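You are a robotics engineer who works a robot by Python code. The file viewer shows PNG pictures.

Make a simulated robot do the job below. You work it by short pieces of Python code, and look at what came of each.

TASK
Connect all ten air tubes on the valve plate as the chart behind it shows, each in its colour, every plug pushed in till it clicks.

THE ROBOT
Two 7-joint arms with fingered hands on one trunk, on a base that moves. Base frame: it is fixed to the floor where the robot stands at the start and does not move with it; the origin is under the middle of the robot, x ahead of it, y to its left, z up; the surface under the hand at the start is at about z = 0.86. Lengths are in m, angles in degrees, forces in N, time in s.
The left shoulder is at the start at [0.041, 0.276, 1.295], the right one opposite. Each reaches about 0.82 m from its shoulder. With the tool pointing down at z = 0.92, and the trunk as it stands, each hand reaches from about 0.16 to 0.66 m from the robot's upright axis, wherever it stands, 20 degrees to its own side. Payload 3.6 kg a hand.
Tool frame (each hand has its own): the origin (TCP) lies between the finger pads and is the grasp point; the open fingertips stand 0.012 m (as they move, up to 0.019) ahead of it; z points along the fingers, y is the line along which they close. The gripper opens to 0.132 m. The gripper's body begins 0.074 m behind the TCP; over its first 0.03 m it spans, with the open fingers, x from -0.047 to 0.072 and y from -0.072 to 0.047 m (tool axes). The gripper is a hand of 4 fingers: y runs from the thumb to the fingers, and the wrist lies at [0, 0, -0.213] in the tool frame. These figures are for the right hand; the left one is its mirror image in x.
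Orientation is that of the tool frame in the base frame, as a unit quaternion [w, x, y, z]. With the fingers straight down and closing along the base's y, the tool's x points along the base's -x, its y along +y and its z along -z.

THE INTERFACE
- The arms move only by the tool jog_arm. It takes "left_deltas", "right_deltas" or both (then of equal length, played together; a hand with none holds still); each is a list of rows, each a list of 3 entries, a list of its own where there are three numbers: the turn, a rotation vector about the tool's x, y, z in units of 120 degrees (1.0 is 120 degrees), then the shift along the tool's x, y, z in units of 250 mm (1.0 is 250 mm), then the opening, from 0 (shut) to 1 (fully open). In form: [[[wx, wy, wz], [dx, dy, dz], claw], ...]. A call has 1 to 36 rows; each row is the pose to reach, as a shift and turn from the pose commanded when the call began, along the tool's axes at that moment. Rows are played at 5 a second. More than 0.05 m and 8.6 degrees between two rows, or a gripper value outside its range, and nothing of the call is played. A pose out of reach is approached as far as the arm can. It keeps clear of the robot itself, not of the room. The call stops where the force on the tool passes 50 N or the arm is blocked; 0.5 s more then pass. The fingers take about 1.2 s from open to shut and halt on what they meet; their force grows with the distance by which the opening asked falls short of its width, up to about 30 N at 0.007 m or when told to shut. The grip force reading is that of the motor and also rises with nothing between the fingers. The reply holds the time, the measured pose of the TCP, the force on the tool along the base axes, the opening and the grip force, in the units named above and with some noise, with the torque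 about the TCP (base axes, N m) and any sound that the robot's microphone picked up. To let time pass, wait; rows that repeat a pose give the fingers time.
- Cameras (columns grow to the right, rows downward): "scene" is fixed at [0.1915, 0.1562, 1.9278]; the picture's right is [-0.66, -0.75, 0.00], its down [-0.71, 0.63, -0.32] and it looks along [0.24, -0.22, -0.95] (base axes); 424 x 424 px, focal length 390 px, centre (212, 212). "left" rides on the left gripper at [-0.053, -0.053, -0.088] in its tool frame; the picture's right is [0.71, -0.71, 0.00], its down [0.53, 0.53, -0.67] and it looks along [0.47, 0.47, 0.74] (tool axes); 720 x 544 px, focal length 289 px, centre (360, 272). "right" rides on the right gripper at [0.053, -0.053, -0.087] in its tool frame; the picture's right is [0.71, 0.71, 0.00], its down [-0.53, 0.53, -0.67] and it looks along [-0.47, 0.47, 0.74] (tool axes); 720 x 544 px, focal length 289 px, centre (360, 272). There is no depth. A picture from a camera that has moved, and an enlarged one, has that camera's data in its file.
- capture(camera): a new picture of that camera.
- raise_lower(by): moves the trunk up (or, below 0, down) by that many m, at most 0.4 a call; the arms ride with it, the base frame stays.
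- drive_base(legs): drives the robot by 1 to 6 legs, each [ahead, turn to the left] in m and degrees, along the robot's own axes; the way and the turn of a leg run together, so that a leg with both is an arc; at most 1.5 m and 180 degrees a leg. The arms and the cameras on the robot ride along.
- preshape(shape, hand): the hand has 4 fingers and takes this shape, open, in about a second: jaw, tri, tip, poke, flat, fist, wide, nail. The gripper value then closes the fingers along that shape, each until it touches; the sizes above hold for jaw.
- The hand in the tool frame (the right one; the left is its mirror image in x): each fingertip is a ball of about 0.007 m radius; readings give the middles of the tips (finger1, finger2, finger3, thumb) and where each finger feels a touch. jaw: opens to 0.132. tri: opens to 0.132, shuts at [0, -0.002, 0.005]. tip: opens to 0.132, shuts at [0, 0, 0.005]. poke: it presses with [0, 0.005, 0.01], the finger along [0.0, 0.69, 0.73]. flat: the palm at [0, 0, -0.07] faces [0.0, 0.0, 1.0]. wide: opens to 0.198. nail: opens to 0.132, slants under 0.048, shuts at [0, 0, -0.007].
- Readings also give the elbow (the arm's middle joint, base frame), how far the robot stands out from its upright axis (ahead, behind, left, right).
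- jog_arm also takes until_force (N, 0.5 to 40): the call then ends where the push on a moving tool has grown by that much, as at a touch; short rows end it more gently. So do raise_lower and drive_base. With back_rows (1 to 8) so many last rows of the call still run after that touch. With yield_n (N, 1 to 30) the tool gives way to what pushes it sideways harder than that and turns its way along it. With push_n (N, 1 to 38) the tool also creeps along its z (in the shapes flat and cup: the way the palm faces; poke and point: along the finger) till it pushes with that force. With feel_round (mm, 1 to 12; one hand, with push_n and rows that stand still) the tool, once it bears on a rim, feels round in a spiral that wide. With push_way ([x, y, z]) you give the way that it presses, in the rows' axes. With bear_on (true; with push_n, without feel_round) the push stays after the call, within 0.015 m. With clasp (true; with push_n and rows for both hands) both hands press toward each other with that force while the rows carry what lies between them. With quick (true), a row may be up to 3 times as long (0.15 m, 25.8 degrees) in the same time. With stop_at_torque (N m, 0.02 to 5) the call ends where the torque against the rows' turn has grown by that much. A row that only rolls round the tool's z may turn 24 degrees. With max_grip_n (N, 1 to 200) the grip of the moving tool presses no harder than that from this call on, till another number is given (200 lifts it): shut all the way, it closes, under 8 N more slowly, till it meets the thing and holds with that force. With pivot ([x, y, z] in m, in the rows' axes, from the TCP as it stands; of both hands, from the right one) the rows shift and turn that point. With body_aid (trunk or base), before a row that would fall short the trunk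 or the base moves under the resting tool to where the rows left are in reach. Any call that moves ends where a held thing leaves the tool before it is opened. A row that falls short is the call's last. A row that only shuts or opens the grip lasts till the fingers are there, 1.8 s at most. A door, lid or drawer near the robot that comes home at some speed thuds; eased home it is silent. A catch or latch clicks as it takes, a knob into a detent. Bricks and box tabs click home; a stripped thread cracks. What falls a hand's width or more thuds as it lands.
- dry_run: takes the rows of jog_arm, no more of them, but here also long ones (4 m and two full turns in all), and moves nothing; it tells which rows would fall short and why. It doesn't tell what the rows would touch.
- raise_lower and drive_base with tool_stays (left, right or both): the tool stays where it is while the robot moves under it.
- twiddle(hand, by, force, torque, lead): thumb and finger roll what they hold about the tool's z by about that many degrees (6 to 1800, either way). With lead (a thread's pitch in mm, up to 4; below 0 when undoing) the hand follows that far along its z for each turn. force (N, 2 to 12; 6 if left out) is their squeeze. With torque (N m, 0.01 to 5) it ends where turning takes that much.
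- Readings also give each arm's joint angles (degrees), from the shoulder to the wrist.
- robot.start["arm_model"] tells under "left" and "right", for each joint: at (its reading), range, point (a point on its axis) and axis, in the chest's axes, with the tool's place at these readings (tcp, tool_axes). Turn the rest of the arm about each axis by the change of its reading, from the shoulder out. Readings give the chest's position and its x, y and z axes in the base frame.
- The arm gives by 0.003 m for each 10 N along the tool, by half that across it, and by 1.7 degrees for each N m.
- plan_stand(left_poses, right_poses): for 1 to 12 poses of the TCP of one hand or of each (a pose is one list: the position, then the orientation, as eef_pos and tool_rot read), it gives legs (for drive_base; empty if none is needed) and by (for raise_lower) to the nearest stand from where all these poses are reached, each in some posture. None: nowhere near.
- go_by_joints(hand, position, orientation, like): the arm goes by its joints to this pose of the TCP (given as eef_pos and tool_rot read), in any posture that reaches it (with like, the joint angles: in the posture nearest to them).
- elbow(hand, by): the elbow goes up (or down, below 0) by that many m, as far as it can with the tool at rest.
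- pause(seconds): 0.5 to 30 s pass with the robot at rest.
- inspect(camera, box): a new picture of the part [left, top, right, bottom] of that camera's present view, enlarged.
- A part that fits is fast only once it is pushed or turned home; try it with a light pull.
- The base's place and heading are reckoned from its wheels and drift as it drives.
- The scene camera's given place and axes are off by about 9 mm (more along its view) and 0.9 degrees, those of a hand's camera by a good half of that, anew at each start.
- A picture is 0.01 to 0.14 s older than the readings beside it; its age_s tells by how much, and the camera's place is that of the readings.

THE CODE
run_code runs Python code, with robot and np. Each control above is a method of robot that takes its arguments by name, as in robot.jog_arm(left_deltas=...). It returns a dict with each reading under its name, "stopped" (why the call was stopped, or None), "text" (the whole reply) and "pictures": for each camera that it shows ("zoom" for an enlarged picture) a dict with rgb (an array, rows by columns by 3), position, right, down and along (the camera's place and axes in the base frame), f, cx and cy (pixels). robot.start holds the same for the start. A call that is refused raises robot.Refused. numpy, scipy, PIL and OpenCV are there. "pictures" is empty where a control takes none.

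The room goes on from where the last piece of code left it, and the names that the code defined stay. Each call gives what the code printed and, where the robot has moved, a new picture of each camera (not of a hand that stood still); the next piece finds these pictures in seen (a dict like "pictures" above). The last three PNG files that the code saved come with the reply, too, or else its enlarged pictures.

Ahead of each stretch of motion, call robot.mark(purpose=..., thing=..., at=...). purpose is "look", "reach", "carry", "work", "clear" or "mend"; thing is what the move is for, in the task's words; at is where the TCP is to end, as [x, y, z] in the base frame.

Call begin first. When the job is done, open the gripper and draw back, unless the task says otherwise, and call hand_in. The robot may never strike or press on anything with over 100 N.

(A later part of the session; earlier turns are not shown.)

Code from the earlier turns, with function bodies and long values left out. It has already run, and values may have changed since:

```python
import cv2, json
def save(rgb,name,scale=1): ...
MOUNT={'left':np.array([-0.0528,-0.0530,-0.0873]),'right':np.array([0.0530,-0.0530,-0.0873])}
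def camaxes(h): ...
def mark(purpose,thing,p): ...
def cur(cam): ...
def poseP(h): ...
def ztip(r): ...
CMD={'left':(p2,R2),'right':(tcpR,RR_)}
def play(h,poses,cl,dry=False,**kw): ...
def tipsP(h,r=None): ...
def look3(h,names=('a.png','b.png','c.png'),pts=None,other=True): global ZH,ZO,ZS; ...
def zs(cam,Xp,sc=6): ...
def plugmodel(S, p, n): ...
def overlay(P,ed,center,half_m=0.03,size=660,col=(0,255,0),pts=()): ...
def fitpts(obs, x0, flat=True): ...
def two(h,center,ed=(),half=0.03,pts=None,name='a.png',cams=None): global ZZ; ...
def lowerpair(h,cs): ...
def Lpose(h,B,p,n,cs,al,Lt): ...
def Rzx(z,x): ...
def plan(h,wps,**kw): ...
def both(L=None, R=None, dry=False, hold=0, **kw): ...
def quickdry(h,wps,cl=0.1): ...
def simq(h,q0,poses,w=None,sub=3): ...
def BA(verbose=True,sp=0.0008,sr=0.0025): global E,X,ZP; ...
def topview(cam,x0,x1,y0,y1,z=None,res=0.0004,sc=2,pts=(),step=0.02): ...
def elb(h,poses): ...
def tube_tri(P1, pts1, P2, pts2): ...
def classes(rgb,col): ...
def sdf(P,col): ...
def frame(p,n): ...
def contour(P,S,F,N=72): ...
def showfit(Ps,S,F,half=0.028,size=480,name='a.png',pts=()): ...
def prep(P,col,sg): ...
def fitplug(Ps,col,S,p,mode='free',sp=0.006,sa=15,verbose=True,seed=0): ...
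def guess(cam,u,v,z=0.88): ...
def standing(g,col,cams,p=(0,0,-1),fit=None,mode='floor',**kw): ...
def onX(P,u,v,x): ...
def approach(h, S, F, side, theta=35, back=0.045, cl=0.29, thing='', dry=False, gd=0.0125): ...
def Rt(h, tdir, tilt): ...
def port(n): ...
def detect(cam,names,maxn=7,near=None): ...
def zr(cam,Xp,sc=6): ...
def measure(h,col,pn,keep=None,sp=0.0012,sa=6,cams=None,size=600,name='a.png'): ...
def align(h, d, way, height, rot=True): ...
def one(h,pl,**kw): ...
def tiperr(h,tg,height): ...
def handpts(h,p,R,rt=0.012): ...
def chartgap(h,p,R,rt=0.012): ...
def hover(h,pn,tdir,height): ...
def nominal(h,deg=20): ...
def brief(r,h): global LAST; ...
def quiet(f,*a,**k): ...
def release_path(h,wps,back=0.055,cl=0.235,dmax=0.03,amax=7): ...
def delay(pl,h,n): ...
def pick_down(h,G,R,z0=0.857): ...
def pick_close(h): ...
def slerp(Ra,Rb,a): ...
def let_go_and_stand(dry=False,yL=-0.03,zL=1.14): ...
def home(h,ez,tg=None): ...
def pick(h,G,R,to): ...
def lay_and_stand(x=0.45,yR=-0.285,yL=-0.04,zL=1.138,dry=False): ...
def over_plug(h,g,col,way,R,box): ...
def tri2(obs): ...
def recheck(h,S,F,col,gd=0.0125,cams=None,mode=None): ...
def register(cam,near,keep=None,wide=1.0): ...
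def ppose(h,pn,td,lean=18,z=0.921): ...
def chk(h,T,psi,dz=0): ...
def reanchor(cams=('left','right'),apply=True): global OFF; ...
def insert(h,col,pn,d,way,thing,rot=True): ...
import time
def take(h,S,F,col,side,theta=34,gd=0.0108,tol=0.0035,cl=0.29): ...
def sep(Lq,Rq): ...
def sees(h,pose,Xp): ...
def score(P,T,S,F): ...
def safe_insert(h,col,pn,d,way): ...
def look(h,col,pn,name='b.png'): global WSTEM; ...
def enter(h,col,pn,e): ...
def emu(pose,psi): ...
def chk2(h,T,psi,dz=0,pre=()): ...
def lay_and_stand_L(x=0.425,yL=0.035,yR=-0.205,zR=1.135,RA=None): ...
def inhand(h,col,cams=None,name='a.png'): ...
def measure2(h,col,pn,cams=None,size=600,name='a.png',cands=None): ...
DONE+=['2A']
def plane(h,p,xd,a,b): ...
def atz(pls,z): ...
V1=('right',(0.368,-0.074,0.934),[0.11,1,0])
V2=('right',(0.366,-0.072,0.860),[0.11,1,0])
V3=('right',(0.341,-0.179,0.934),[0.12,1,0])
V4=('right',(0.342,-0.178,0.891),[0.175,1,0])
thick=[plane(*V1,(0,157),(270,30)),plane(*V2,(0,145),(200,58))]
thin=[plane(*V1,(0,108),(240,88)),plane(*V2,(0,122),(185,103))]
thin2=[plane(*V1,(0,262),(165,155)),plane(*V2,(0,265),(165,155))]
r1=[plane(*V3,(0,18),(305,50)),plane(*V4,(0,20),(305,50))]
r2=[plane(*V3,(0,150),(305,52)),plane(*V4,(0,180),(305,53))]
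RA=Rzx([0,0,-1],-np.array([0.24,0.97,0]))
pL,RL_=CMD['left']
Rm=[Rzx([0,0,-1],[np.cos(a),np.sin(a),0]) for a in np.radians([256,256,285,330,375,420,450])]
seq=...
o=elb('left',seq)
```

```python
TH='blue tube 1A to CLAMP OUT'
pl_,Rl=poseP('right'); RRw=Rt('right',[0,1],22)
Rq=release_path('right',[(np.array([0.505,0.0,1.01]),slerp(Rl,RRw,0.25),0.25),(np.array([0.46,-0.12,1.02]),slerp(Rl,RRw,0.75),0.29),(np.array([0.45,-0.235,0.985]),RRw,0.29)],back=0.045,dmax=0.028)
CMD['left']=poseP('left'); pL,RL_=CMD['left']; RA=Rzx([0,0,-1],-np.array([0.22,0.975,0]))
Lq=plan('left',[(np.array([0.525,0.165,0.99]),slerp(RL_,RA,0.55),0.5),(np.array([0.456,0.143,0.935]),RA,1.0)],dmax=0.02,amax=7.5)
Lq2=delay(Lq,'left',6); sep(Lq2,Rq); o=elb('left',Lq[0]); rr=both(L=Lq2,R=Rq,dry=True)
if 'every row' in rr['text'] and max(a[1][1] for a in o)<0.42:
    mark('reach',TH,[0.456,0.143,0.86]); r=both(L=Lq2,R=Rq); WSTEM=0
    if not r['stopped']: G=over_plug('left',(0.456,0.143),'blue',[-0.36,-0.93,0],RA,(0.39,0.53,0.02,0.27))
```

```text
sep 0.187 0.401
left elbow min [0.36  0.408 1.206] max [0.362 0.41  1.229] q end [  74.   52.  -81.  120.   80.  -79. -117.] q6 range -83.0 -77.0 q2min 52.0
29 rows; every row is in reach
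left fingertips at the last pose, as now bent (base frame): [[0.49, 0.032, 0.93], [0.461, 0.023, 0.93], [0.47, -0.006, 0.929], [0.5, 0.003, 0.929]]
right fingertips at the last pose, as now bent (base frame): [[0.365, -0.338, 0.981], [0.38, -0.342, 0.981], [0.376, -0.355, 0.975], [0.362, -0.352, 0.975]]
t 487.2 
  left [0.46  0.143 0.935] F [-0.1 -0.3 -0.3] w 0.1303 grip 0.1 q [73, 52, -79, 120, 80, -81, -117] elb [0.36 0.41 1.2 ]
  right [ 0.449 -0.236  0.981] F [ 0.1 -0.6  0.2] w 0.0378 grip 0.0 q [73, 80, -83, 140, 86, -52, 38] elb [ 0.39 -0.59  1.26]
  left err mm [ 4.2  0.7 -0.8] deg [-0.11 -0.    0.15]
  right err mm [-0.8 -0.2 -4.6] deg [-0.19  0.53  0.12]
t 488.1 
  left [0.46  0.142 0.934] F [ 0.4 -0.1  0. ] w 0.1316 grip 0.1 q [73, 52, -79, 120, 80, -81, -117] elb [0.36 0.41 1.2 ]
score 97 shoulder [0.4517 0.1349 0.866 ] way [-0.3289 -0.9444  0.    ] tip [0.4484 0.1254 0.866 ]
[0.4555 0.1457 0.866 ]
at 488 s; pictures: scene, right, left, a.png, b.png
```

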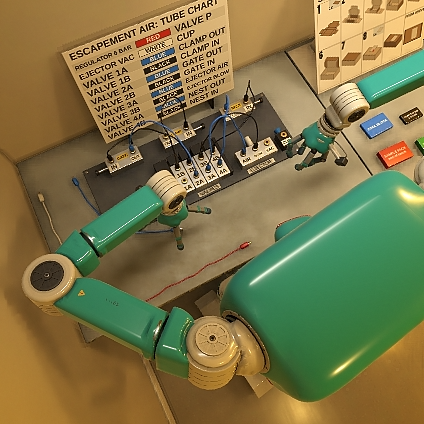

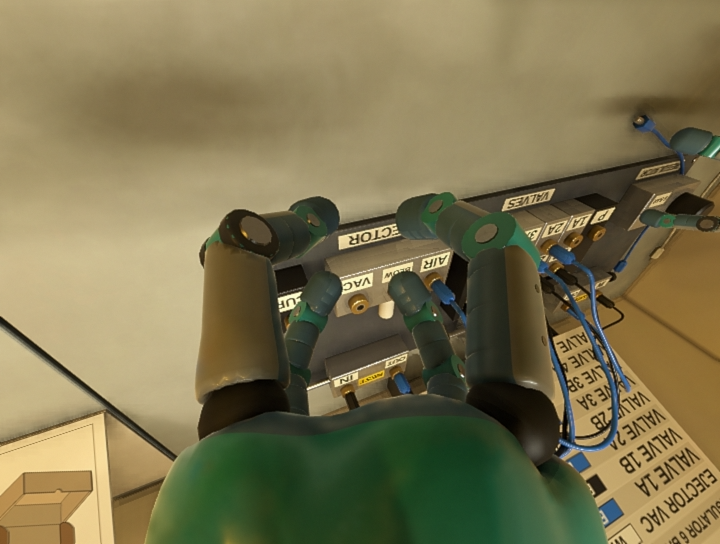

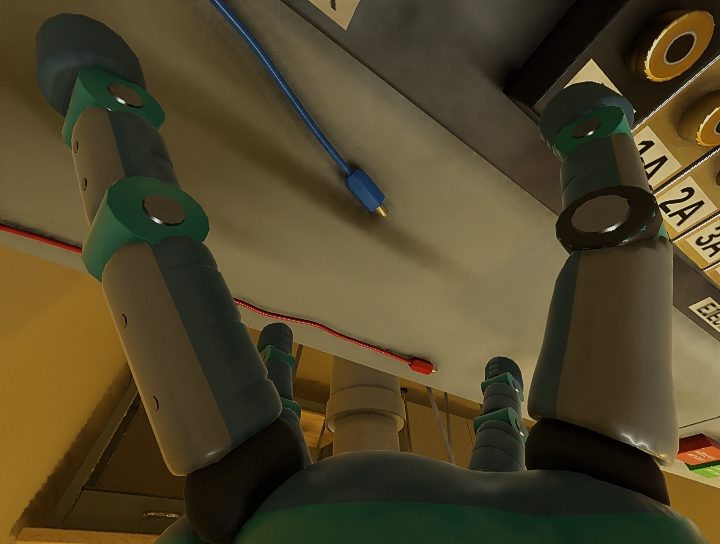

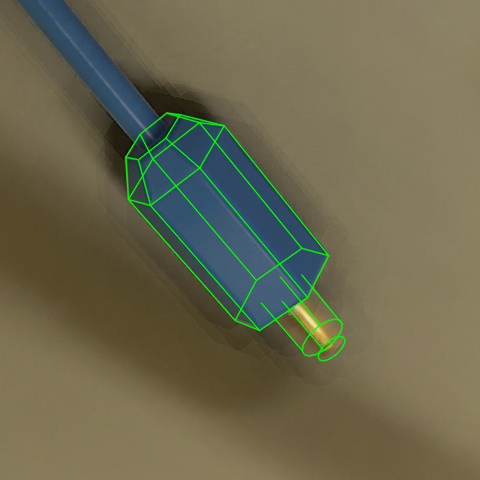

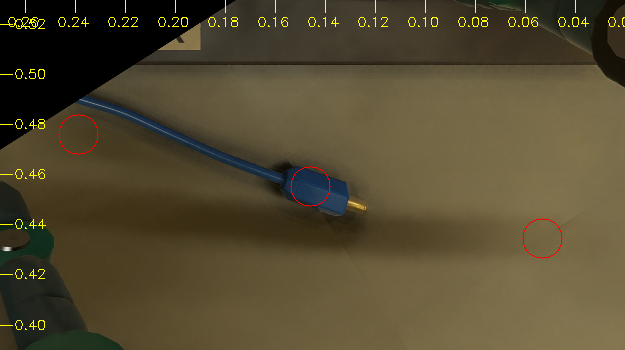

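```python
ok=pick('left',G,RA,[0.44,-0.03,1.2]); print(ok)
Rang=lambda a:Rzx([0,0,-1],[np.cos(np.radians(a)),np.sin(np.radians(a)),0])
if ok:
    CMD['left']=poseP('left')
    Lq=plan('left',[(np.array([0.42,0.06,0.91]),Rang(255),0),(np.array([0.405,-0.045,0.94]),Rang(262),0)],dmax=0.016,amax=5)
    elb('left',Lq[0]); rr=both(L=Lq,dry=True)
    if 'every row' in rr['text']: r=both(L=Lq)
```

```text
t 492.1 STOP: stopped in row 13 (left hand): the force on the tool changed by as much as was asked; the commanded pose now l
  left [0.457 0.146 0.859] F [ 0.9 -0.4  2.9] w 0.022 grip 0.1 q [67, 49, -85, 116, 71, -74, -118] elb [0.36 0.41 1.16]
  err mm [ 1.2 -1.2  1.5] deg [ 0.07 -0.02 -0.12]
[[0.4777 0.239  0.8693]
 [0.4397 0.148  0.8646]
 [0.4356 0.0501 0.8687]
 [0.4728 0.1409 0.8656]]
t 493.2 
  left [0.455 0.144 0.859] F [-0.3  0.6  2.7] w 0.0125 grip 5.1 q [67, 49, -85, 115, 71, -75, -118] elb [0.36 0.4  1.16]
  err mm [-0.  -0.6 -1. ] deg [0.02 0.02 0.13]
t 494.5 
  left [0.456 0.146 0.89 ] F [ 0.4 -0.1  0.2] w 0.0109 grip 5.0 q [70, 51, -83, 118, 75, -77, -117] elb [0.36 0.41 1.18]
  err mm [-1.3  2.2 -0.2] deg [-0.08 -0.02  0.  ]
True
left elbow min [0.36  0.243 1.169] max [0.428 0.404 1.178] q end [ 79.  18. -79. 111.  77. -88. -88.] q6 range -88.0 -77.0 q2min 18.0
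15 rows; every row is in reach
left fingertips at the last pose, as now bent (base frame): [[0.41, -0.08, 0.939], [0.367, -0.148, 0.948], [0.345, -0.227, 0.94], [0.388, -0.157, 0.948]]
t 497.9 
  left [ 0.406 -0.047  0.941] F [-0.6 -0.4  0.2] w 0.0105 grip 5.3 q [80, 19, -78, 112, 79, -88, -87] elb [0.43 0.24 1.17]
  left err mm [ 0.9 -1.5  1.3] deg [0.15 0.17 0.03]
at 498 s; pictures: scene, left
```

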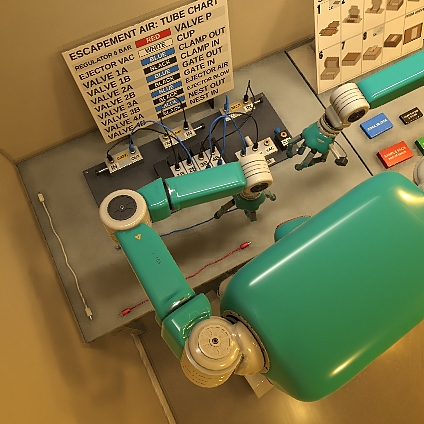

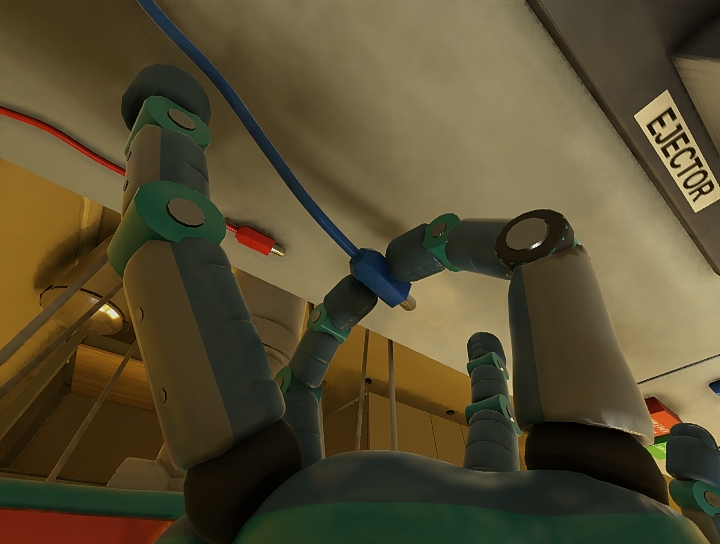

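```python
CMD['left']=poseP('left')
Lq=plan('left',[(np.array([0.425,-0.055,1.02]),Rang(305),0),(np.array([0.445,-0.06,1.10]),Rang(355),0),(np.array([0.445,-0.055,1.16]),Rang(405),0),(np.array([0.44,-0.05,1.2]),Rang(450),0)],dmax=0.017,amax=7.5)
elb('left',Lq[0]); rr=both(L=Lq,dry=True)
if 'every row' in rr['text']: r=both(L=Lq,hold=2); time.sleep(3); save(np.hstack([cur('left')['rgb'],cur('right')['rgb']]),'a.png')
```

```text
left elbow min [0.418 0.224 1.177] max [0.436 0.24  1.344] q end [ 107.   25.  -59.   97.  110. -102.   91.] q6 range -102.0 -88.0 q2min 18.0
27 rows; left hand would fall short: row 25, 26, 27 (row 25: joint 6, 7 at its end (1 is at the shoulder); short by 0.003 m and 99.0 degrees; another posture of the arm reaches the last pose; with body_aid the robot looks for a place from which the rows are in reach)
left fingertips at the last pose, as now bent (base frame): [[0.388, -0.241, 1.198], [0.421, -0.169, 1.207], [0.431, -0.089, 1.198], [0.399, -0.162, 1.207]]
at 498 s; pictures: scene
```

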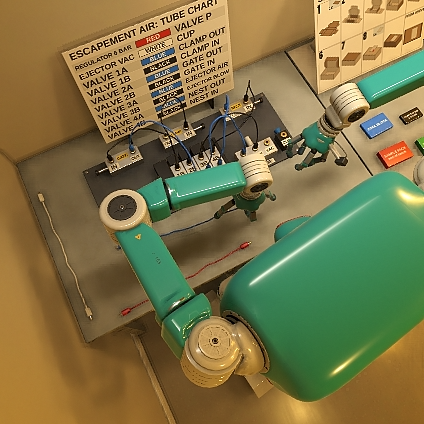

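```python
P=cur('scene'); save(P['rgb'],'a.png',2.4)
save(cur('left')['rgb'],'b.png',1.3); save(cur('right')['rgb'],'c.png',1.3)
```

```text
at 498 s; pictures: a.png, b.png, c.png
```

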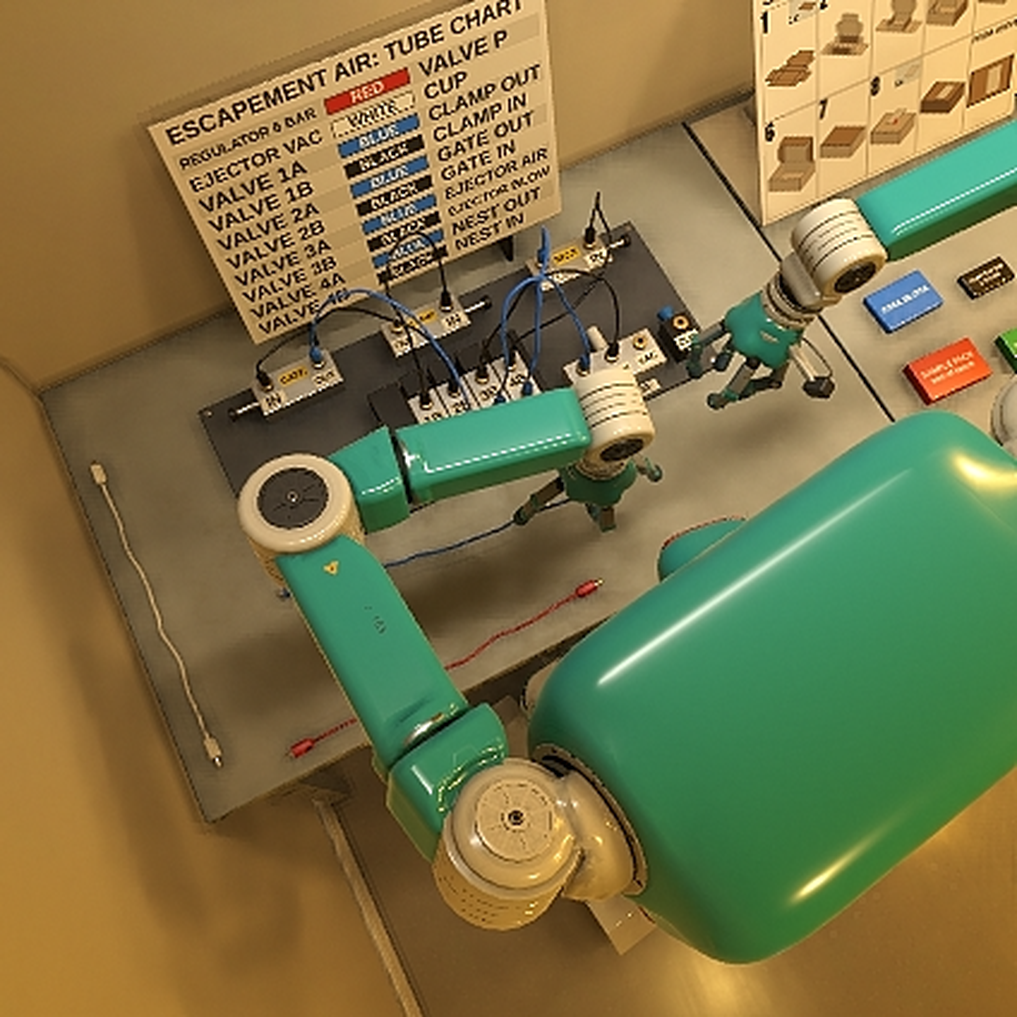

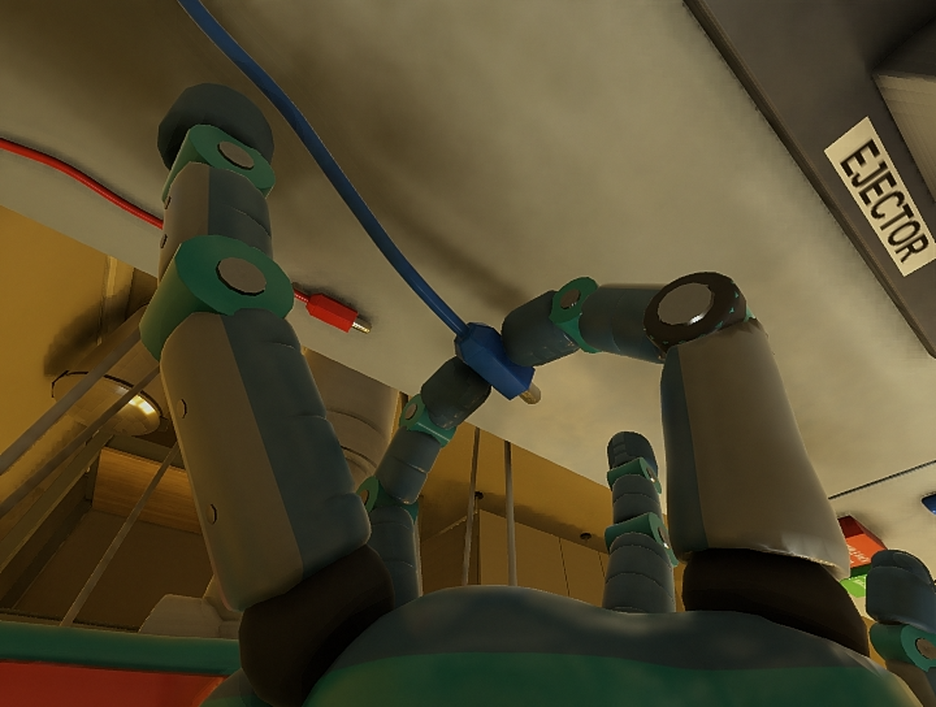

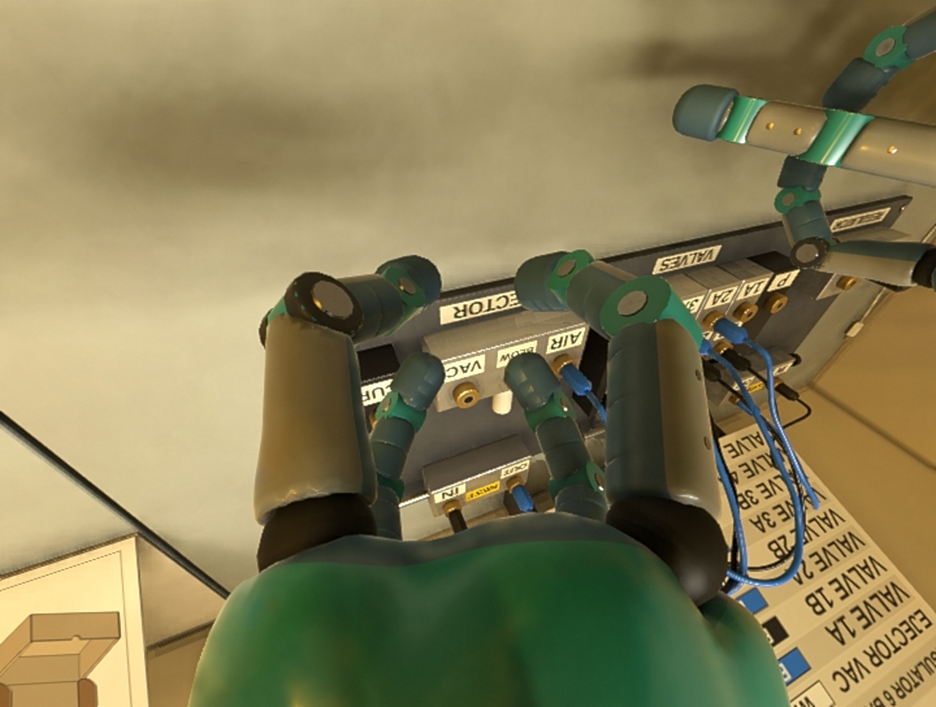

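```python
CMD['left']=poseP('left')
pl=plan('left',[(np.array([0.425,-0.055,1.02]),Rang(305),0),(np.array([0.445,-0.06,1.10]),Rang(355),0),(np.array([0.445,-0.055,1.16]),Rang(402),0),(np.array([0.44,-0.05,1.2]),Rang(437),0)],dmax=0.017,amax=7.5)
o=elb('left',pl[0]); rr=both(L=pl,dry=True)
if 'every row' in rr['text'] and max(a[1][1] for a in o)<0.42:
    mark('carry',TH,[0.44,-0.05,1.2]); r=both(L=pl); time.sleep(3)
    save(cur('right')['rgb'],'c.png',1.3)
```

```text
left elbow min [0.42  0.224 1.177] max [0.436 0.24  1.339] q end [ 106.   25.  -58.   97.  109. -103.   79.] q6 range -103.0 -88.0 q2min 18.0
25 rows; every row is in reach
left fingertips at the last pose, as now bent (base frame): [[0.371, -0.235, 1.198], [0.42, -0.171, 1.207], [0.447, -0.096, 1.198], [0.4, -0.16, 1.207]]
t 503.3 
  left [ 0.44  -0.048  1.2  ] F [-0.3 -0.3  0.8] w 0.0104 grip 5.2 q [110, 27, -63, 97, 113, -99, 76] elb [0.41 0.24 1.36]
  left err mm [-0.8 -1.3 -0.3] deg [-0.2   0.01  0.01]
at 505 s; pictures: scene, left, c.png
```

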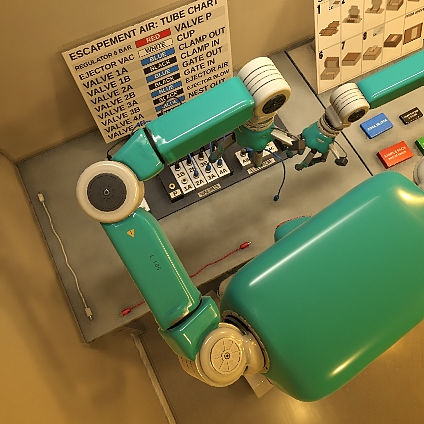

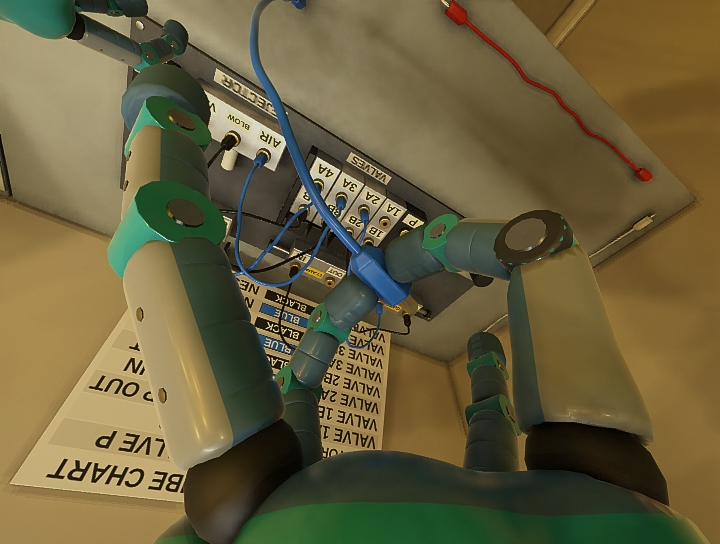

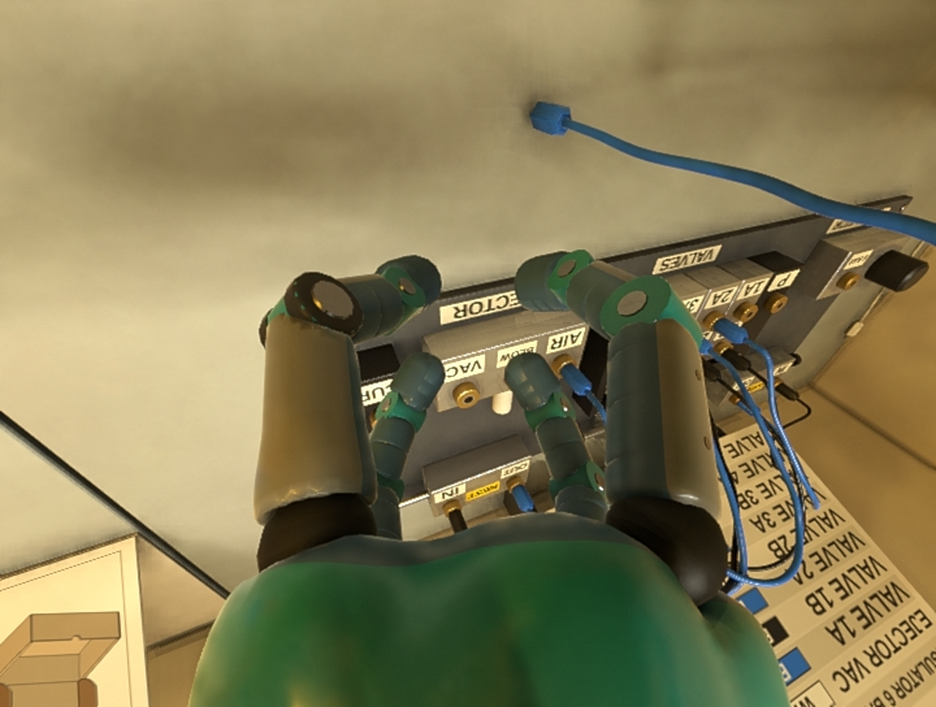

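```python
WSTEM=0
g=tri2([('right',550/1.3,118/1.3),('scene',279,196)]); print(g, guess('right',550/1.3,118/1.3))
g=guess('right',550/1.3,118/1.3)
S,F=standing(g,'blue',('right','scene'),fit=('right','scene'))
print(poseP('left'))
```

```text
[ 0.4024 -0.1606  0.8914] [ 0.4036 -0.1535  0.88  ]
score 142 shoulder [ 0.4041 -0.1532  0.8701] way [ 0.0266  0.0335 -0.9991] tip [ 0.4043 -0.1529  0.8601]
(array([ 0.4392, -0.0513,  1.1995]), array([[ 0.2265,  0.974 , -0.0004],
       [ 0.974 , -0.2265, -0.0036],
       [-0.0036,  0.0004, -1.    ]]))
at 505 s; pictures: a.png
```

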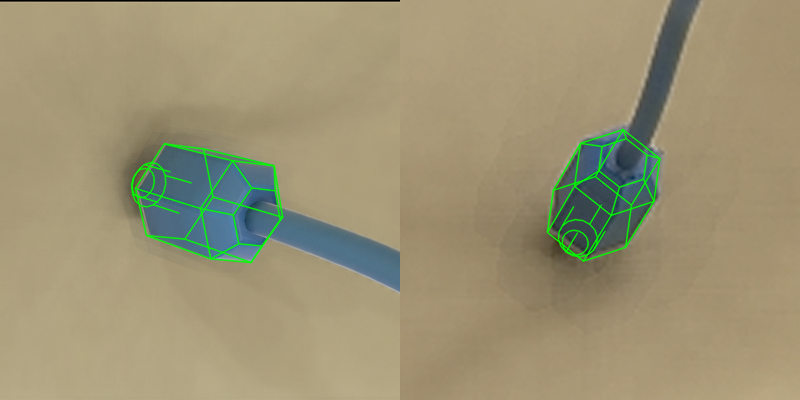

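```python
S2,F2=standing(np.array([0.403,-0.157,0.887]),'blue',('right','scene'),fit=('right','scene'),mode='free')
print(sees('left',poseP('left'),[0.403,-0.157,0.887]))
Ps=[zs('right',np.array([0.403,-0.157,0.88]),5),zs('scene',np.array([0.403,-0.157,0.88]),6),zs('left',np.array([0.403,-0.157,0.88]),6)]
save(np.hstack([cv2.resize(np.asarray(P['rgb']).astype(np.uint8),(560,480)) for P in Ps]),'b.png')
```

```text
score 150 shoulder [ 0.404  -0.1535  0.8713] way [ 0.0285  0.0533 -0.9982] tip [ 0.4043 -0.1529  0.8613]
(array([290.,  -3.]), array([ 0.376, -0.09 ,  1.287]))
at 505 s; pictures: a.png, b.png
```

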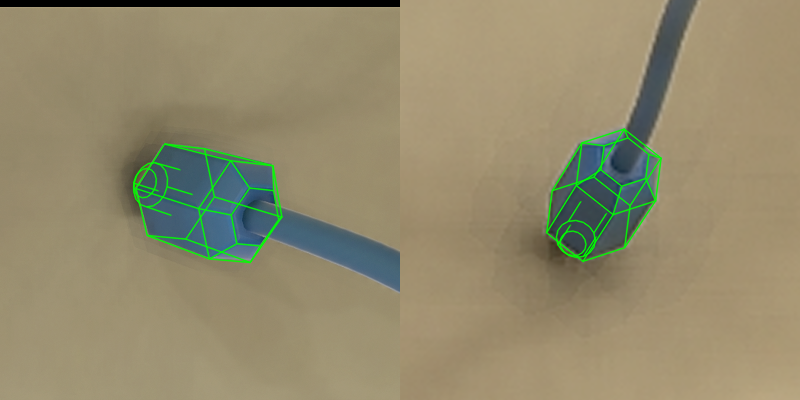

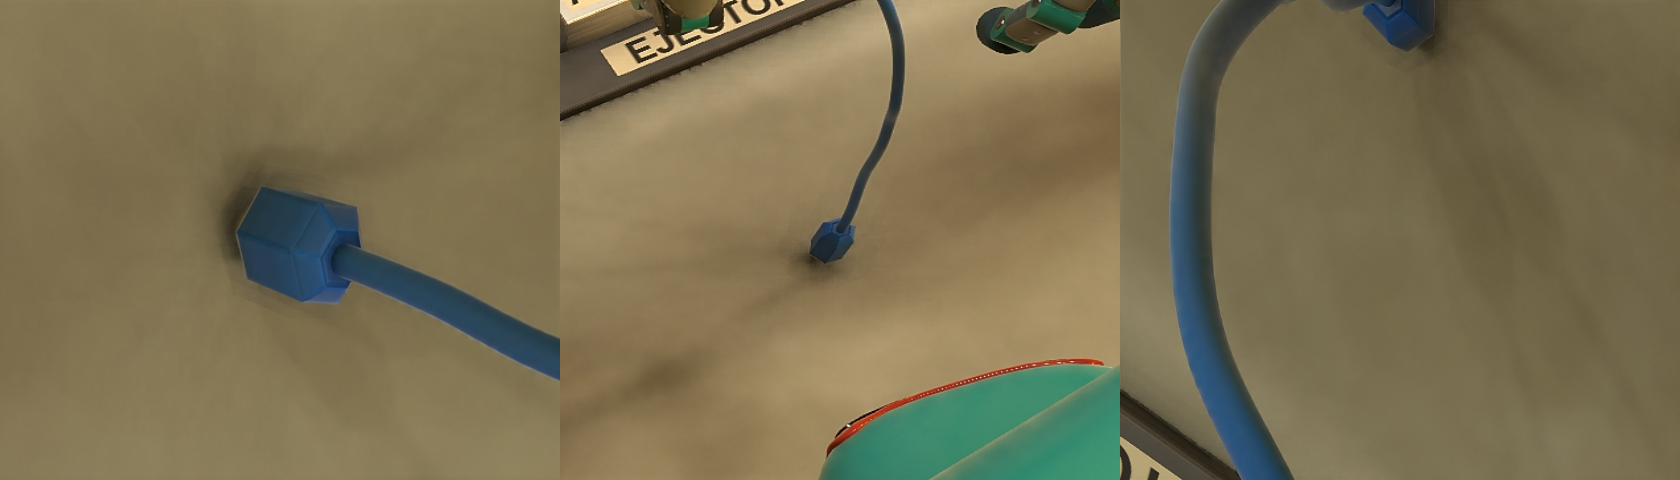

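```python
print(F.round(2))
approach('right',S,F,[0,1],theta=35,gd=0.011,cl=0.29,dry=True)
```

```text
[[ 0.03  0.92  0.38]
 [ 0.03  0.38 -0.92]
 [-1.    0.04 -0.02]]
Traceback (most recent call last):
  File "code212", line 3, in <module>
    approach('right',S,F,[0,1],theta=35,gd=0.011,cl=0.29,dry=True)
    ~~~~~~~~^^^^^^^^^^^^^^^^^^^^^^^^^^^^^^^^^^^^^^^^^^^^^^^^^^^^^^
  File "code63", line 5, in approach
    p=F[:,0]; t0=side-p*(side@p); t0/=np.linalg.norm(t0); z=p*np.cos(np.radians(theta))+t0*np.sin(np.radians(theta))
                         ~~~~^~
ValueError: matmul: Input operand 1 has a mismatch in its core dimension 0, with gufunc signature (n?,k),(k,m?)->(n?,m?) (size 3 is different from 2)
at 505 s; pictures: none, as the robot has not moved
```

```python
approach('right',S,F,[0,1,0],theta=35,gd=0.011,cl=0.29,dry=True)
```

```text
right elbow min [ 0.394 -0.588  1.141] max [ 0.407 -0.561  1.26 ] q end [ 50.  63. -85. 137.  46. -40.  55.] q6 range -51.0 -38.0 q2min 63.0
tool z [ 0.0213  0.6007 -0.7992]
12 rows; every row is in reach
right fingertips at the last pose, as now bent (base frame): [[0.334, -0.238, 0.891], [0.368, -0.248, 0.892], [0.362, -0.276, 0.87], [0.327, -0.266, 0.869]]
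at 505 s; pictures: scene
```

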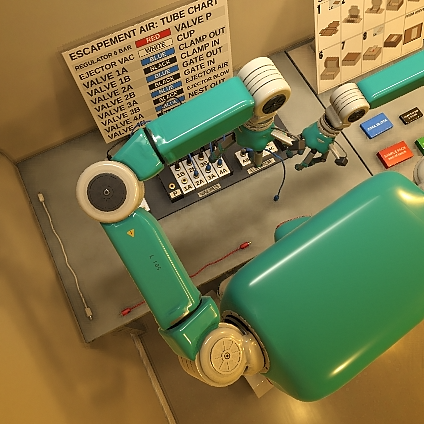

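```python
ok=take('right',S,F,'blue',[0,1,0],theta=33,gd=0.011,cl=0.27); print(ok)
```

```text
right elbow min [ 0.396 -0.586  1.142] max [ 0.413 -0.555  1.26 ] q end [ 52.  63. -85. 138.  46. -42.  57.] q6 range -51.0 -41.0 q2min 63.0
tool z [ 0.0218  0.5725 -0.8196]
12 rows; every row is in reach
right fingertips at the last pose, as now bent (base frame): [[0.334, -0.238, 0.891], [0.369, -0.248, 0.892], [0.362, -0.276, 0.87], [0.327, -0.266, 0.869]]
t 508.6 
  right [ 0.403 -0.156  0.885] F [-0.9 -0.7  0.5] w 0.0348 grip 0.1 q [2, 26, -25, 137, 48, -93, 13] elb [ 0.23 -0.47  0.92]
  right err mm [-0.7  0.7  1.4] deg [-0.05  0.04 -0.07]
[[0.0252, -0.0002, 0.0046], [0.0005, 0.0252, 0.0046], [-0.0251, 0.0001, 0.0059], [0.0003, -0.0238, 0.0059]]
score 100 shoulder [ 0.4046 -0.1515  0.8702] way [ 0.0507  0.0779 -0.9957] tip [ 0.4051 -0.1507  0.8602]
grasp point in tool [-0.9  0.5  6.4] angle 30.4
t 510.5 
  right [ 0.403 -0.157  0.885] F [ 0.6 -0.   0. ] w 0.0166 grip 13.3 q [2, 26, -25, 137, 48, -93, 13] elb [ 0.23 -0.47  0.92]
  right err mm [ 0.5  0.1 -0.2] deg [-0.11  0.01 -0.07]
[[0.0114, -0.0009, 0.0024], [-0.0003, 0.0099, 0.0036], [-0.0088, -0.0004, 0.0032], [0.0009, -0.0102, 0.0033]] [[0.0086, -0.0013, 0.0017], [-0.0011, 0.0074, 0.0016], [-0.0059, 0.0012, 0.003], [0.0018, -0.0062, 0.003]]
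True
at 511 s; pictures: scene, right, a.png
```

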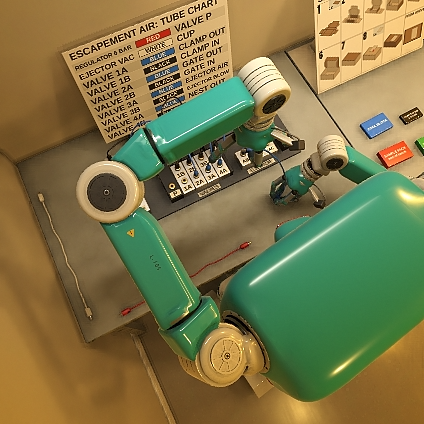

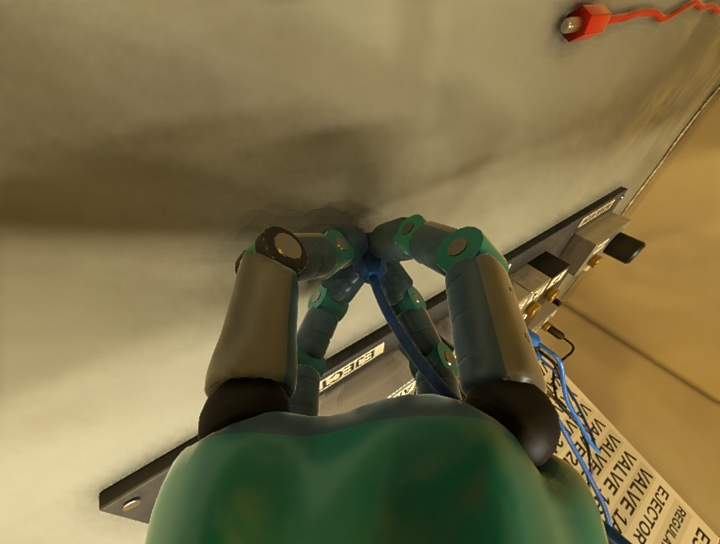

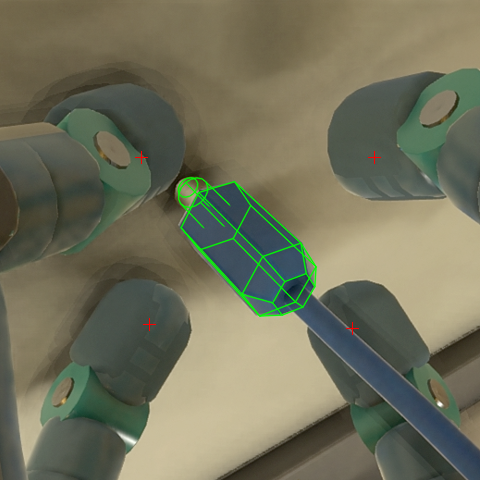

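```python
lay_and_stand_L(x=0.415,yL=0.035,yR=-0.205,zR=1.158,RA=Rang(88))
time.sleep(2)
save(cur('left')['rgb'],'c.png',1.3)
```

```text
left elbow min [0.412 0.241 1.173] max [0.419 0.316 1.356] q end [ 77.  31. -93. 115.  71. -74.  93.] q6 range -97.0 -74.0 q2min 28.0
15 rows; every row is in reach
left fingertips at the last pose, as now bent (base frame): [[0.386, -0.15, 0.868], [0.421, -0.079, 0.877], [0.434, 0.0, 0.869], [0.4, -0.072, 0.878]]
right fingertips at the last pose, as now bent (base frame): [[0.348, -0.303, 0.971], [0.363, -0.307, 0.97], [0.359, -0.319, 0.965], [0.346, -0.316, 0.964]]
t 513.9 
  left [0.414 0.039 0.871] F [0.5 0.1 0.3] w 0.01 grip 5.5 q [77, 32, -92, 117, 72, -74, 93] elb [0.41 0.31 1.17]
  right [ 0.425 -0.206  0.97 ] F [-0.2  0.4 -0.6] w 0.0161 grip 13.1 q [26, 45, -26, 143, 71, -101, 38] elb [ 0.36 -0.53  1.02]
  left err mm [-0.9  3.8 -0.1] deg [-0.1  -0.09 -0.27]
  right err mm [-0.1 -0.3 -0.8] deg [ 0.41  0.16 -0.06]
left elbow min [0.385 0.314 1.173] max [0.413 0.378 1.231] q end [ 81.  47. -80. 126.  85. -60.  42.] q6 range -75.0 -60.0 q2min 31.0
16 rows; every row is in reach
left fingertips at the last pose, as now bent (base frame): [[0.346, -0.137, 1.009], [0.421, -0.109, 1.0], [0.482, -0.067, 0.968], [0.41, -0.09, 0.995]]
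right fingertips at the last pose, as now bent (base frame): [[0.348, -0.302, 1.156], [0.362, -0.306, 1.156], [0.358, -0.319, 1.156], [0.344, -0.316, 1.156]]
t 518.2 
  left [0.427 0.015 0.989] F [-0.5  1.  -1.3] w 0.132 grip 0.0 q [81, 47, -79, 126, 86, -61, 43] elb [0.39 0.38 1.23]
  right [ 0.423 -0.206  1.158] F [-0.5 -0.1 -0.4] w 0.0162 grip 13.4 q [91, 59, -51, 132, 116, -101, 60] elb [ 0.47 -0.48  1.31]
  left err mm [ 0.9 -2.  -1.8] deg [ 0.33 -0.1   0.46]
  right err mm [-1.6  0.2 -1.1] deg [-0.33  0.05 -0.01]
t 519.3 
  left [0.427 0.015 0.989] F [ 0.2  0.2 -0.9] w 0.132 grip 0.1 q [81, 47, -79, 126, 86, -61, 43] elb [0.39 0.38 1.23]
at 519 s; pictures: scene, right, left, c.png
```

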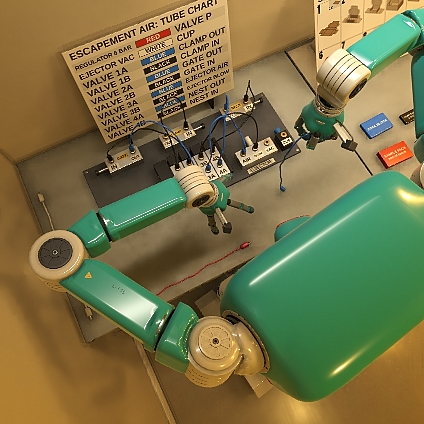

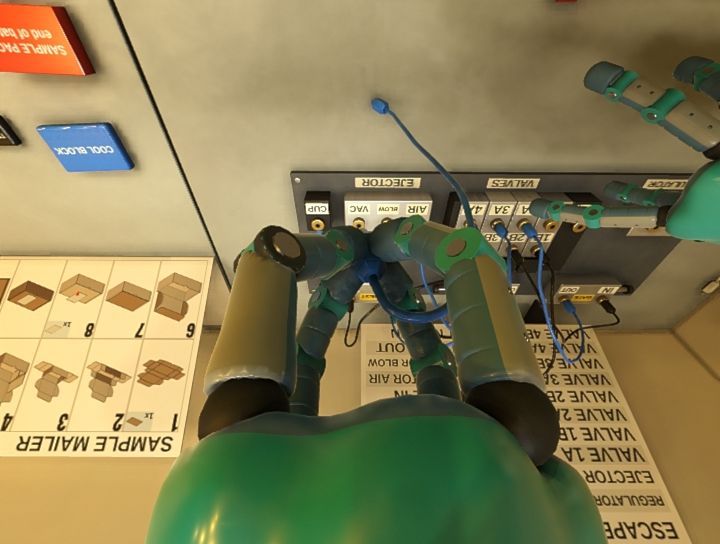

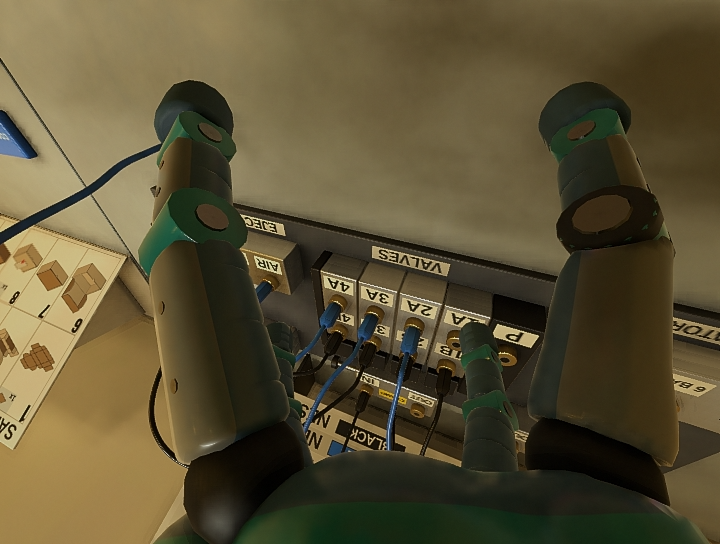

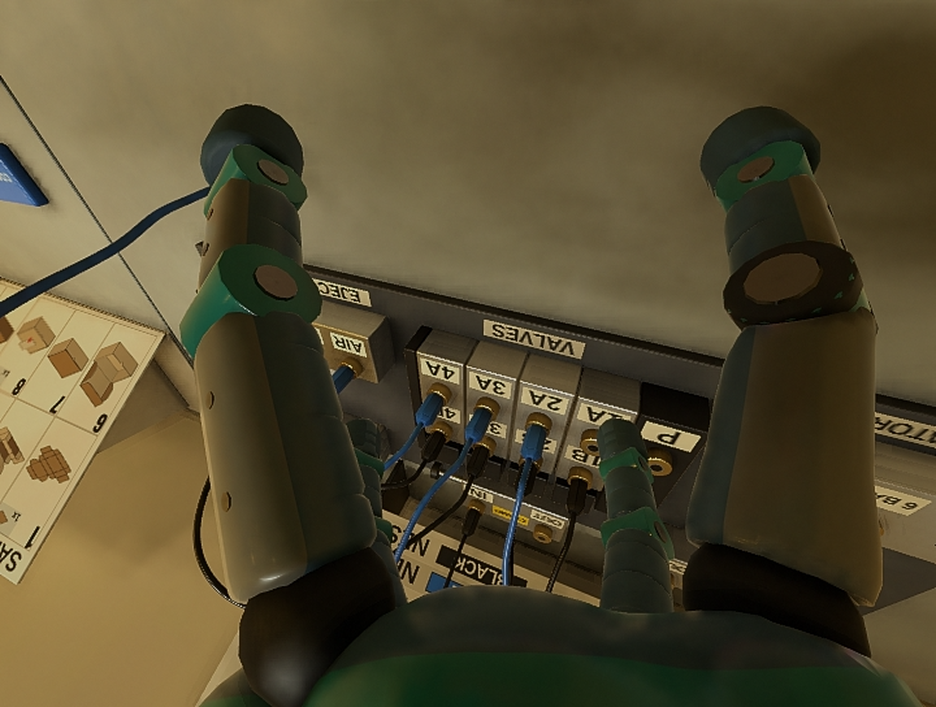

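```python
time.sleep(1.5)
g=tri2([('right',380,106),('scene',283,188)]); print(g, guess('right',380,106), guess('scene',283,188))
Ps=[zs('right',g,6),zs('scene',g,6)]
save(np.hstack([cv2.resize(np.asarray(P['rgb']).astype(np.uint8),(640,520)) for P in Ps]),'b.png')
S,F=standing(guess('right',380,106),'blue',('right','scene'),p=(0,-0.25,-1),mode='free')
```

```text
[ 0.42   -0.1855  0.8861] [ 0.4204 -0.1853  0.88  ] [ 0.4227 -0.1877  0.88  ]
score 139 shoulder [ 0.4199 -0.1893  0.8716] way [-0.0511 -0.4167 -0.9076] tip [ 0.4194 -0.1934  0.8625]
at 519 s; pictures: b.png, a.png
```

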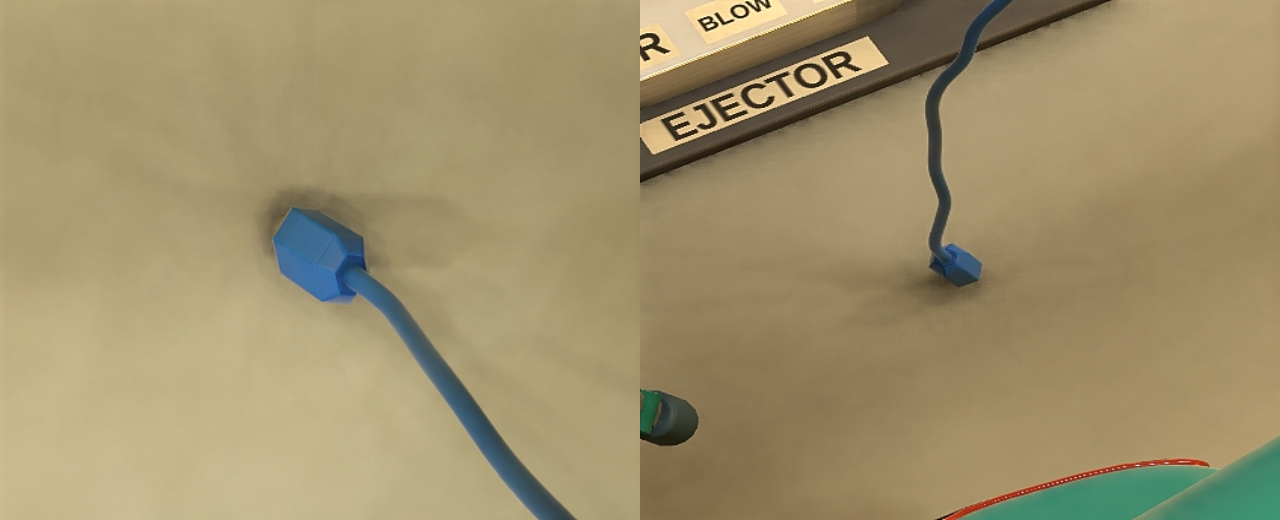

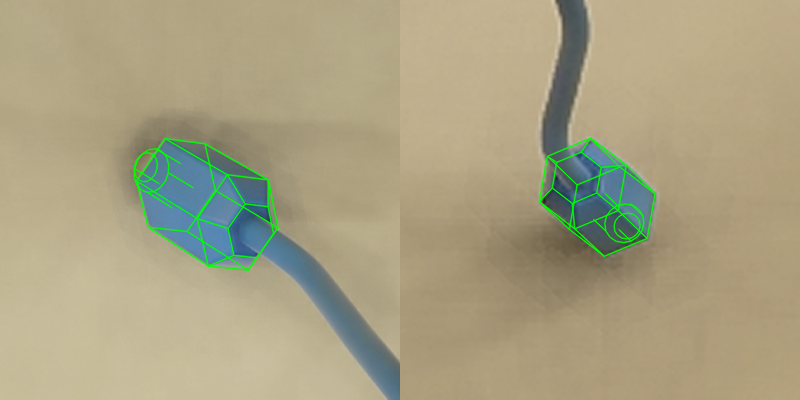

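```python
CMD['left']=poseP('left'); CMD['right']=poseP('right'); pR,RR=CMD['right']
Rq=plan('right',[(pR+[0,-0.012,0.009],RR,0)],dmax=0.003,amax=5)
Lq=plan('left',[(np.array([0.42,-0.075,0.965]),Rt('left',[0,-1],28),0.29)],dmax=0.016,amax=5)
elb('left',Lq[0]); rr=both(L=Lq,R=Rq,dry=True)
if 'every row' in rr['text']:
    mark('reach',TH,[0.42,-0.16,0.885]); r=both(L=Lq,R=Rq); time.sleep(3)
    save(cur('left')['rgb'],'c.png',1.3)
```

```text
left elbow min [0.389 0.312 1.189] max [0.414 0.371 1.224] q end [ 78.  32. -81. 118.  76. -56.  50.] q6 range -60.0 -56.0 q2min 32.0
8 rows; every row is in reach
left fingertips at the last pose, as now bent (base frame): [[0.321, -0.217, 0.988], [0.421, -0.245, 0.986], [0.445, -0.157, 0.939], [0.347, -0.129, 0.939]]
right fingertips at the last pose, as now bent (base frame): [[0.344, -0.313, 1.165], [0.359, -0.318, 1.166], [0.354, -0.331, 1.165], [0.342, -0.327, 1.166]]
t 521.5 
  left [ 0.419 -0.073  0.967] F [-0.6 -0.4 -0.9] w 0.0447 grip 4.9 q [79, 32, -80, 119, 78, -57, 50] elb [0.41 0.31 1.19]
  right [ 0.423 -0.218  1.168] F [ 0.9 -0.6  0.2] w 0.0178 grip 13.1 q [91, 61, -50, 132, 118, -102, 58] elb [ 0.46 -0.49  1.31]
  left err mm [0.2 0.9 2.1] deg [ 0.19  0.37 -0.08]
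  right err mm [-0.4 -0.1  1.5] deg [-0.01 -0.15  0.1 ]
at 522 s; pictures: scene, right, left, c.png
```

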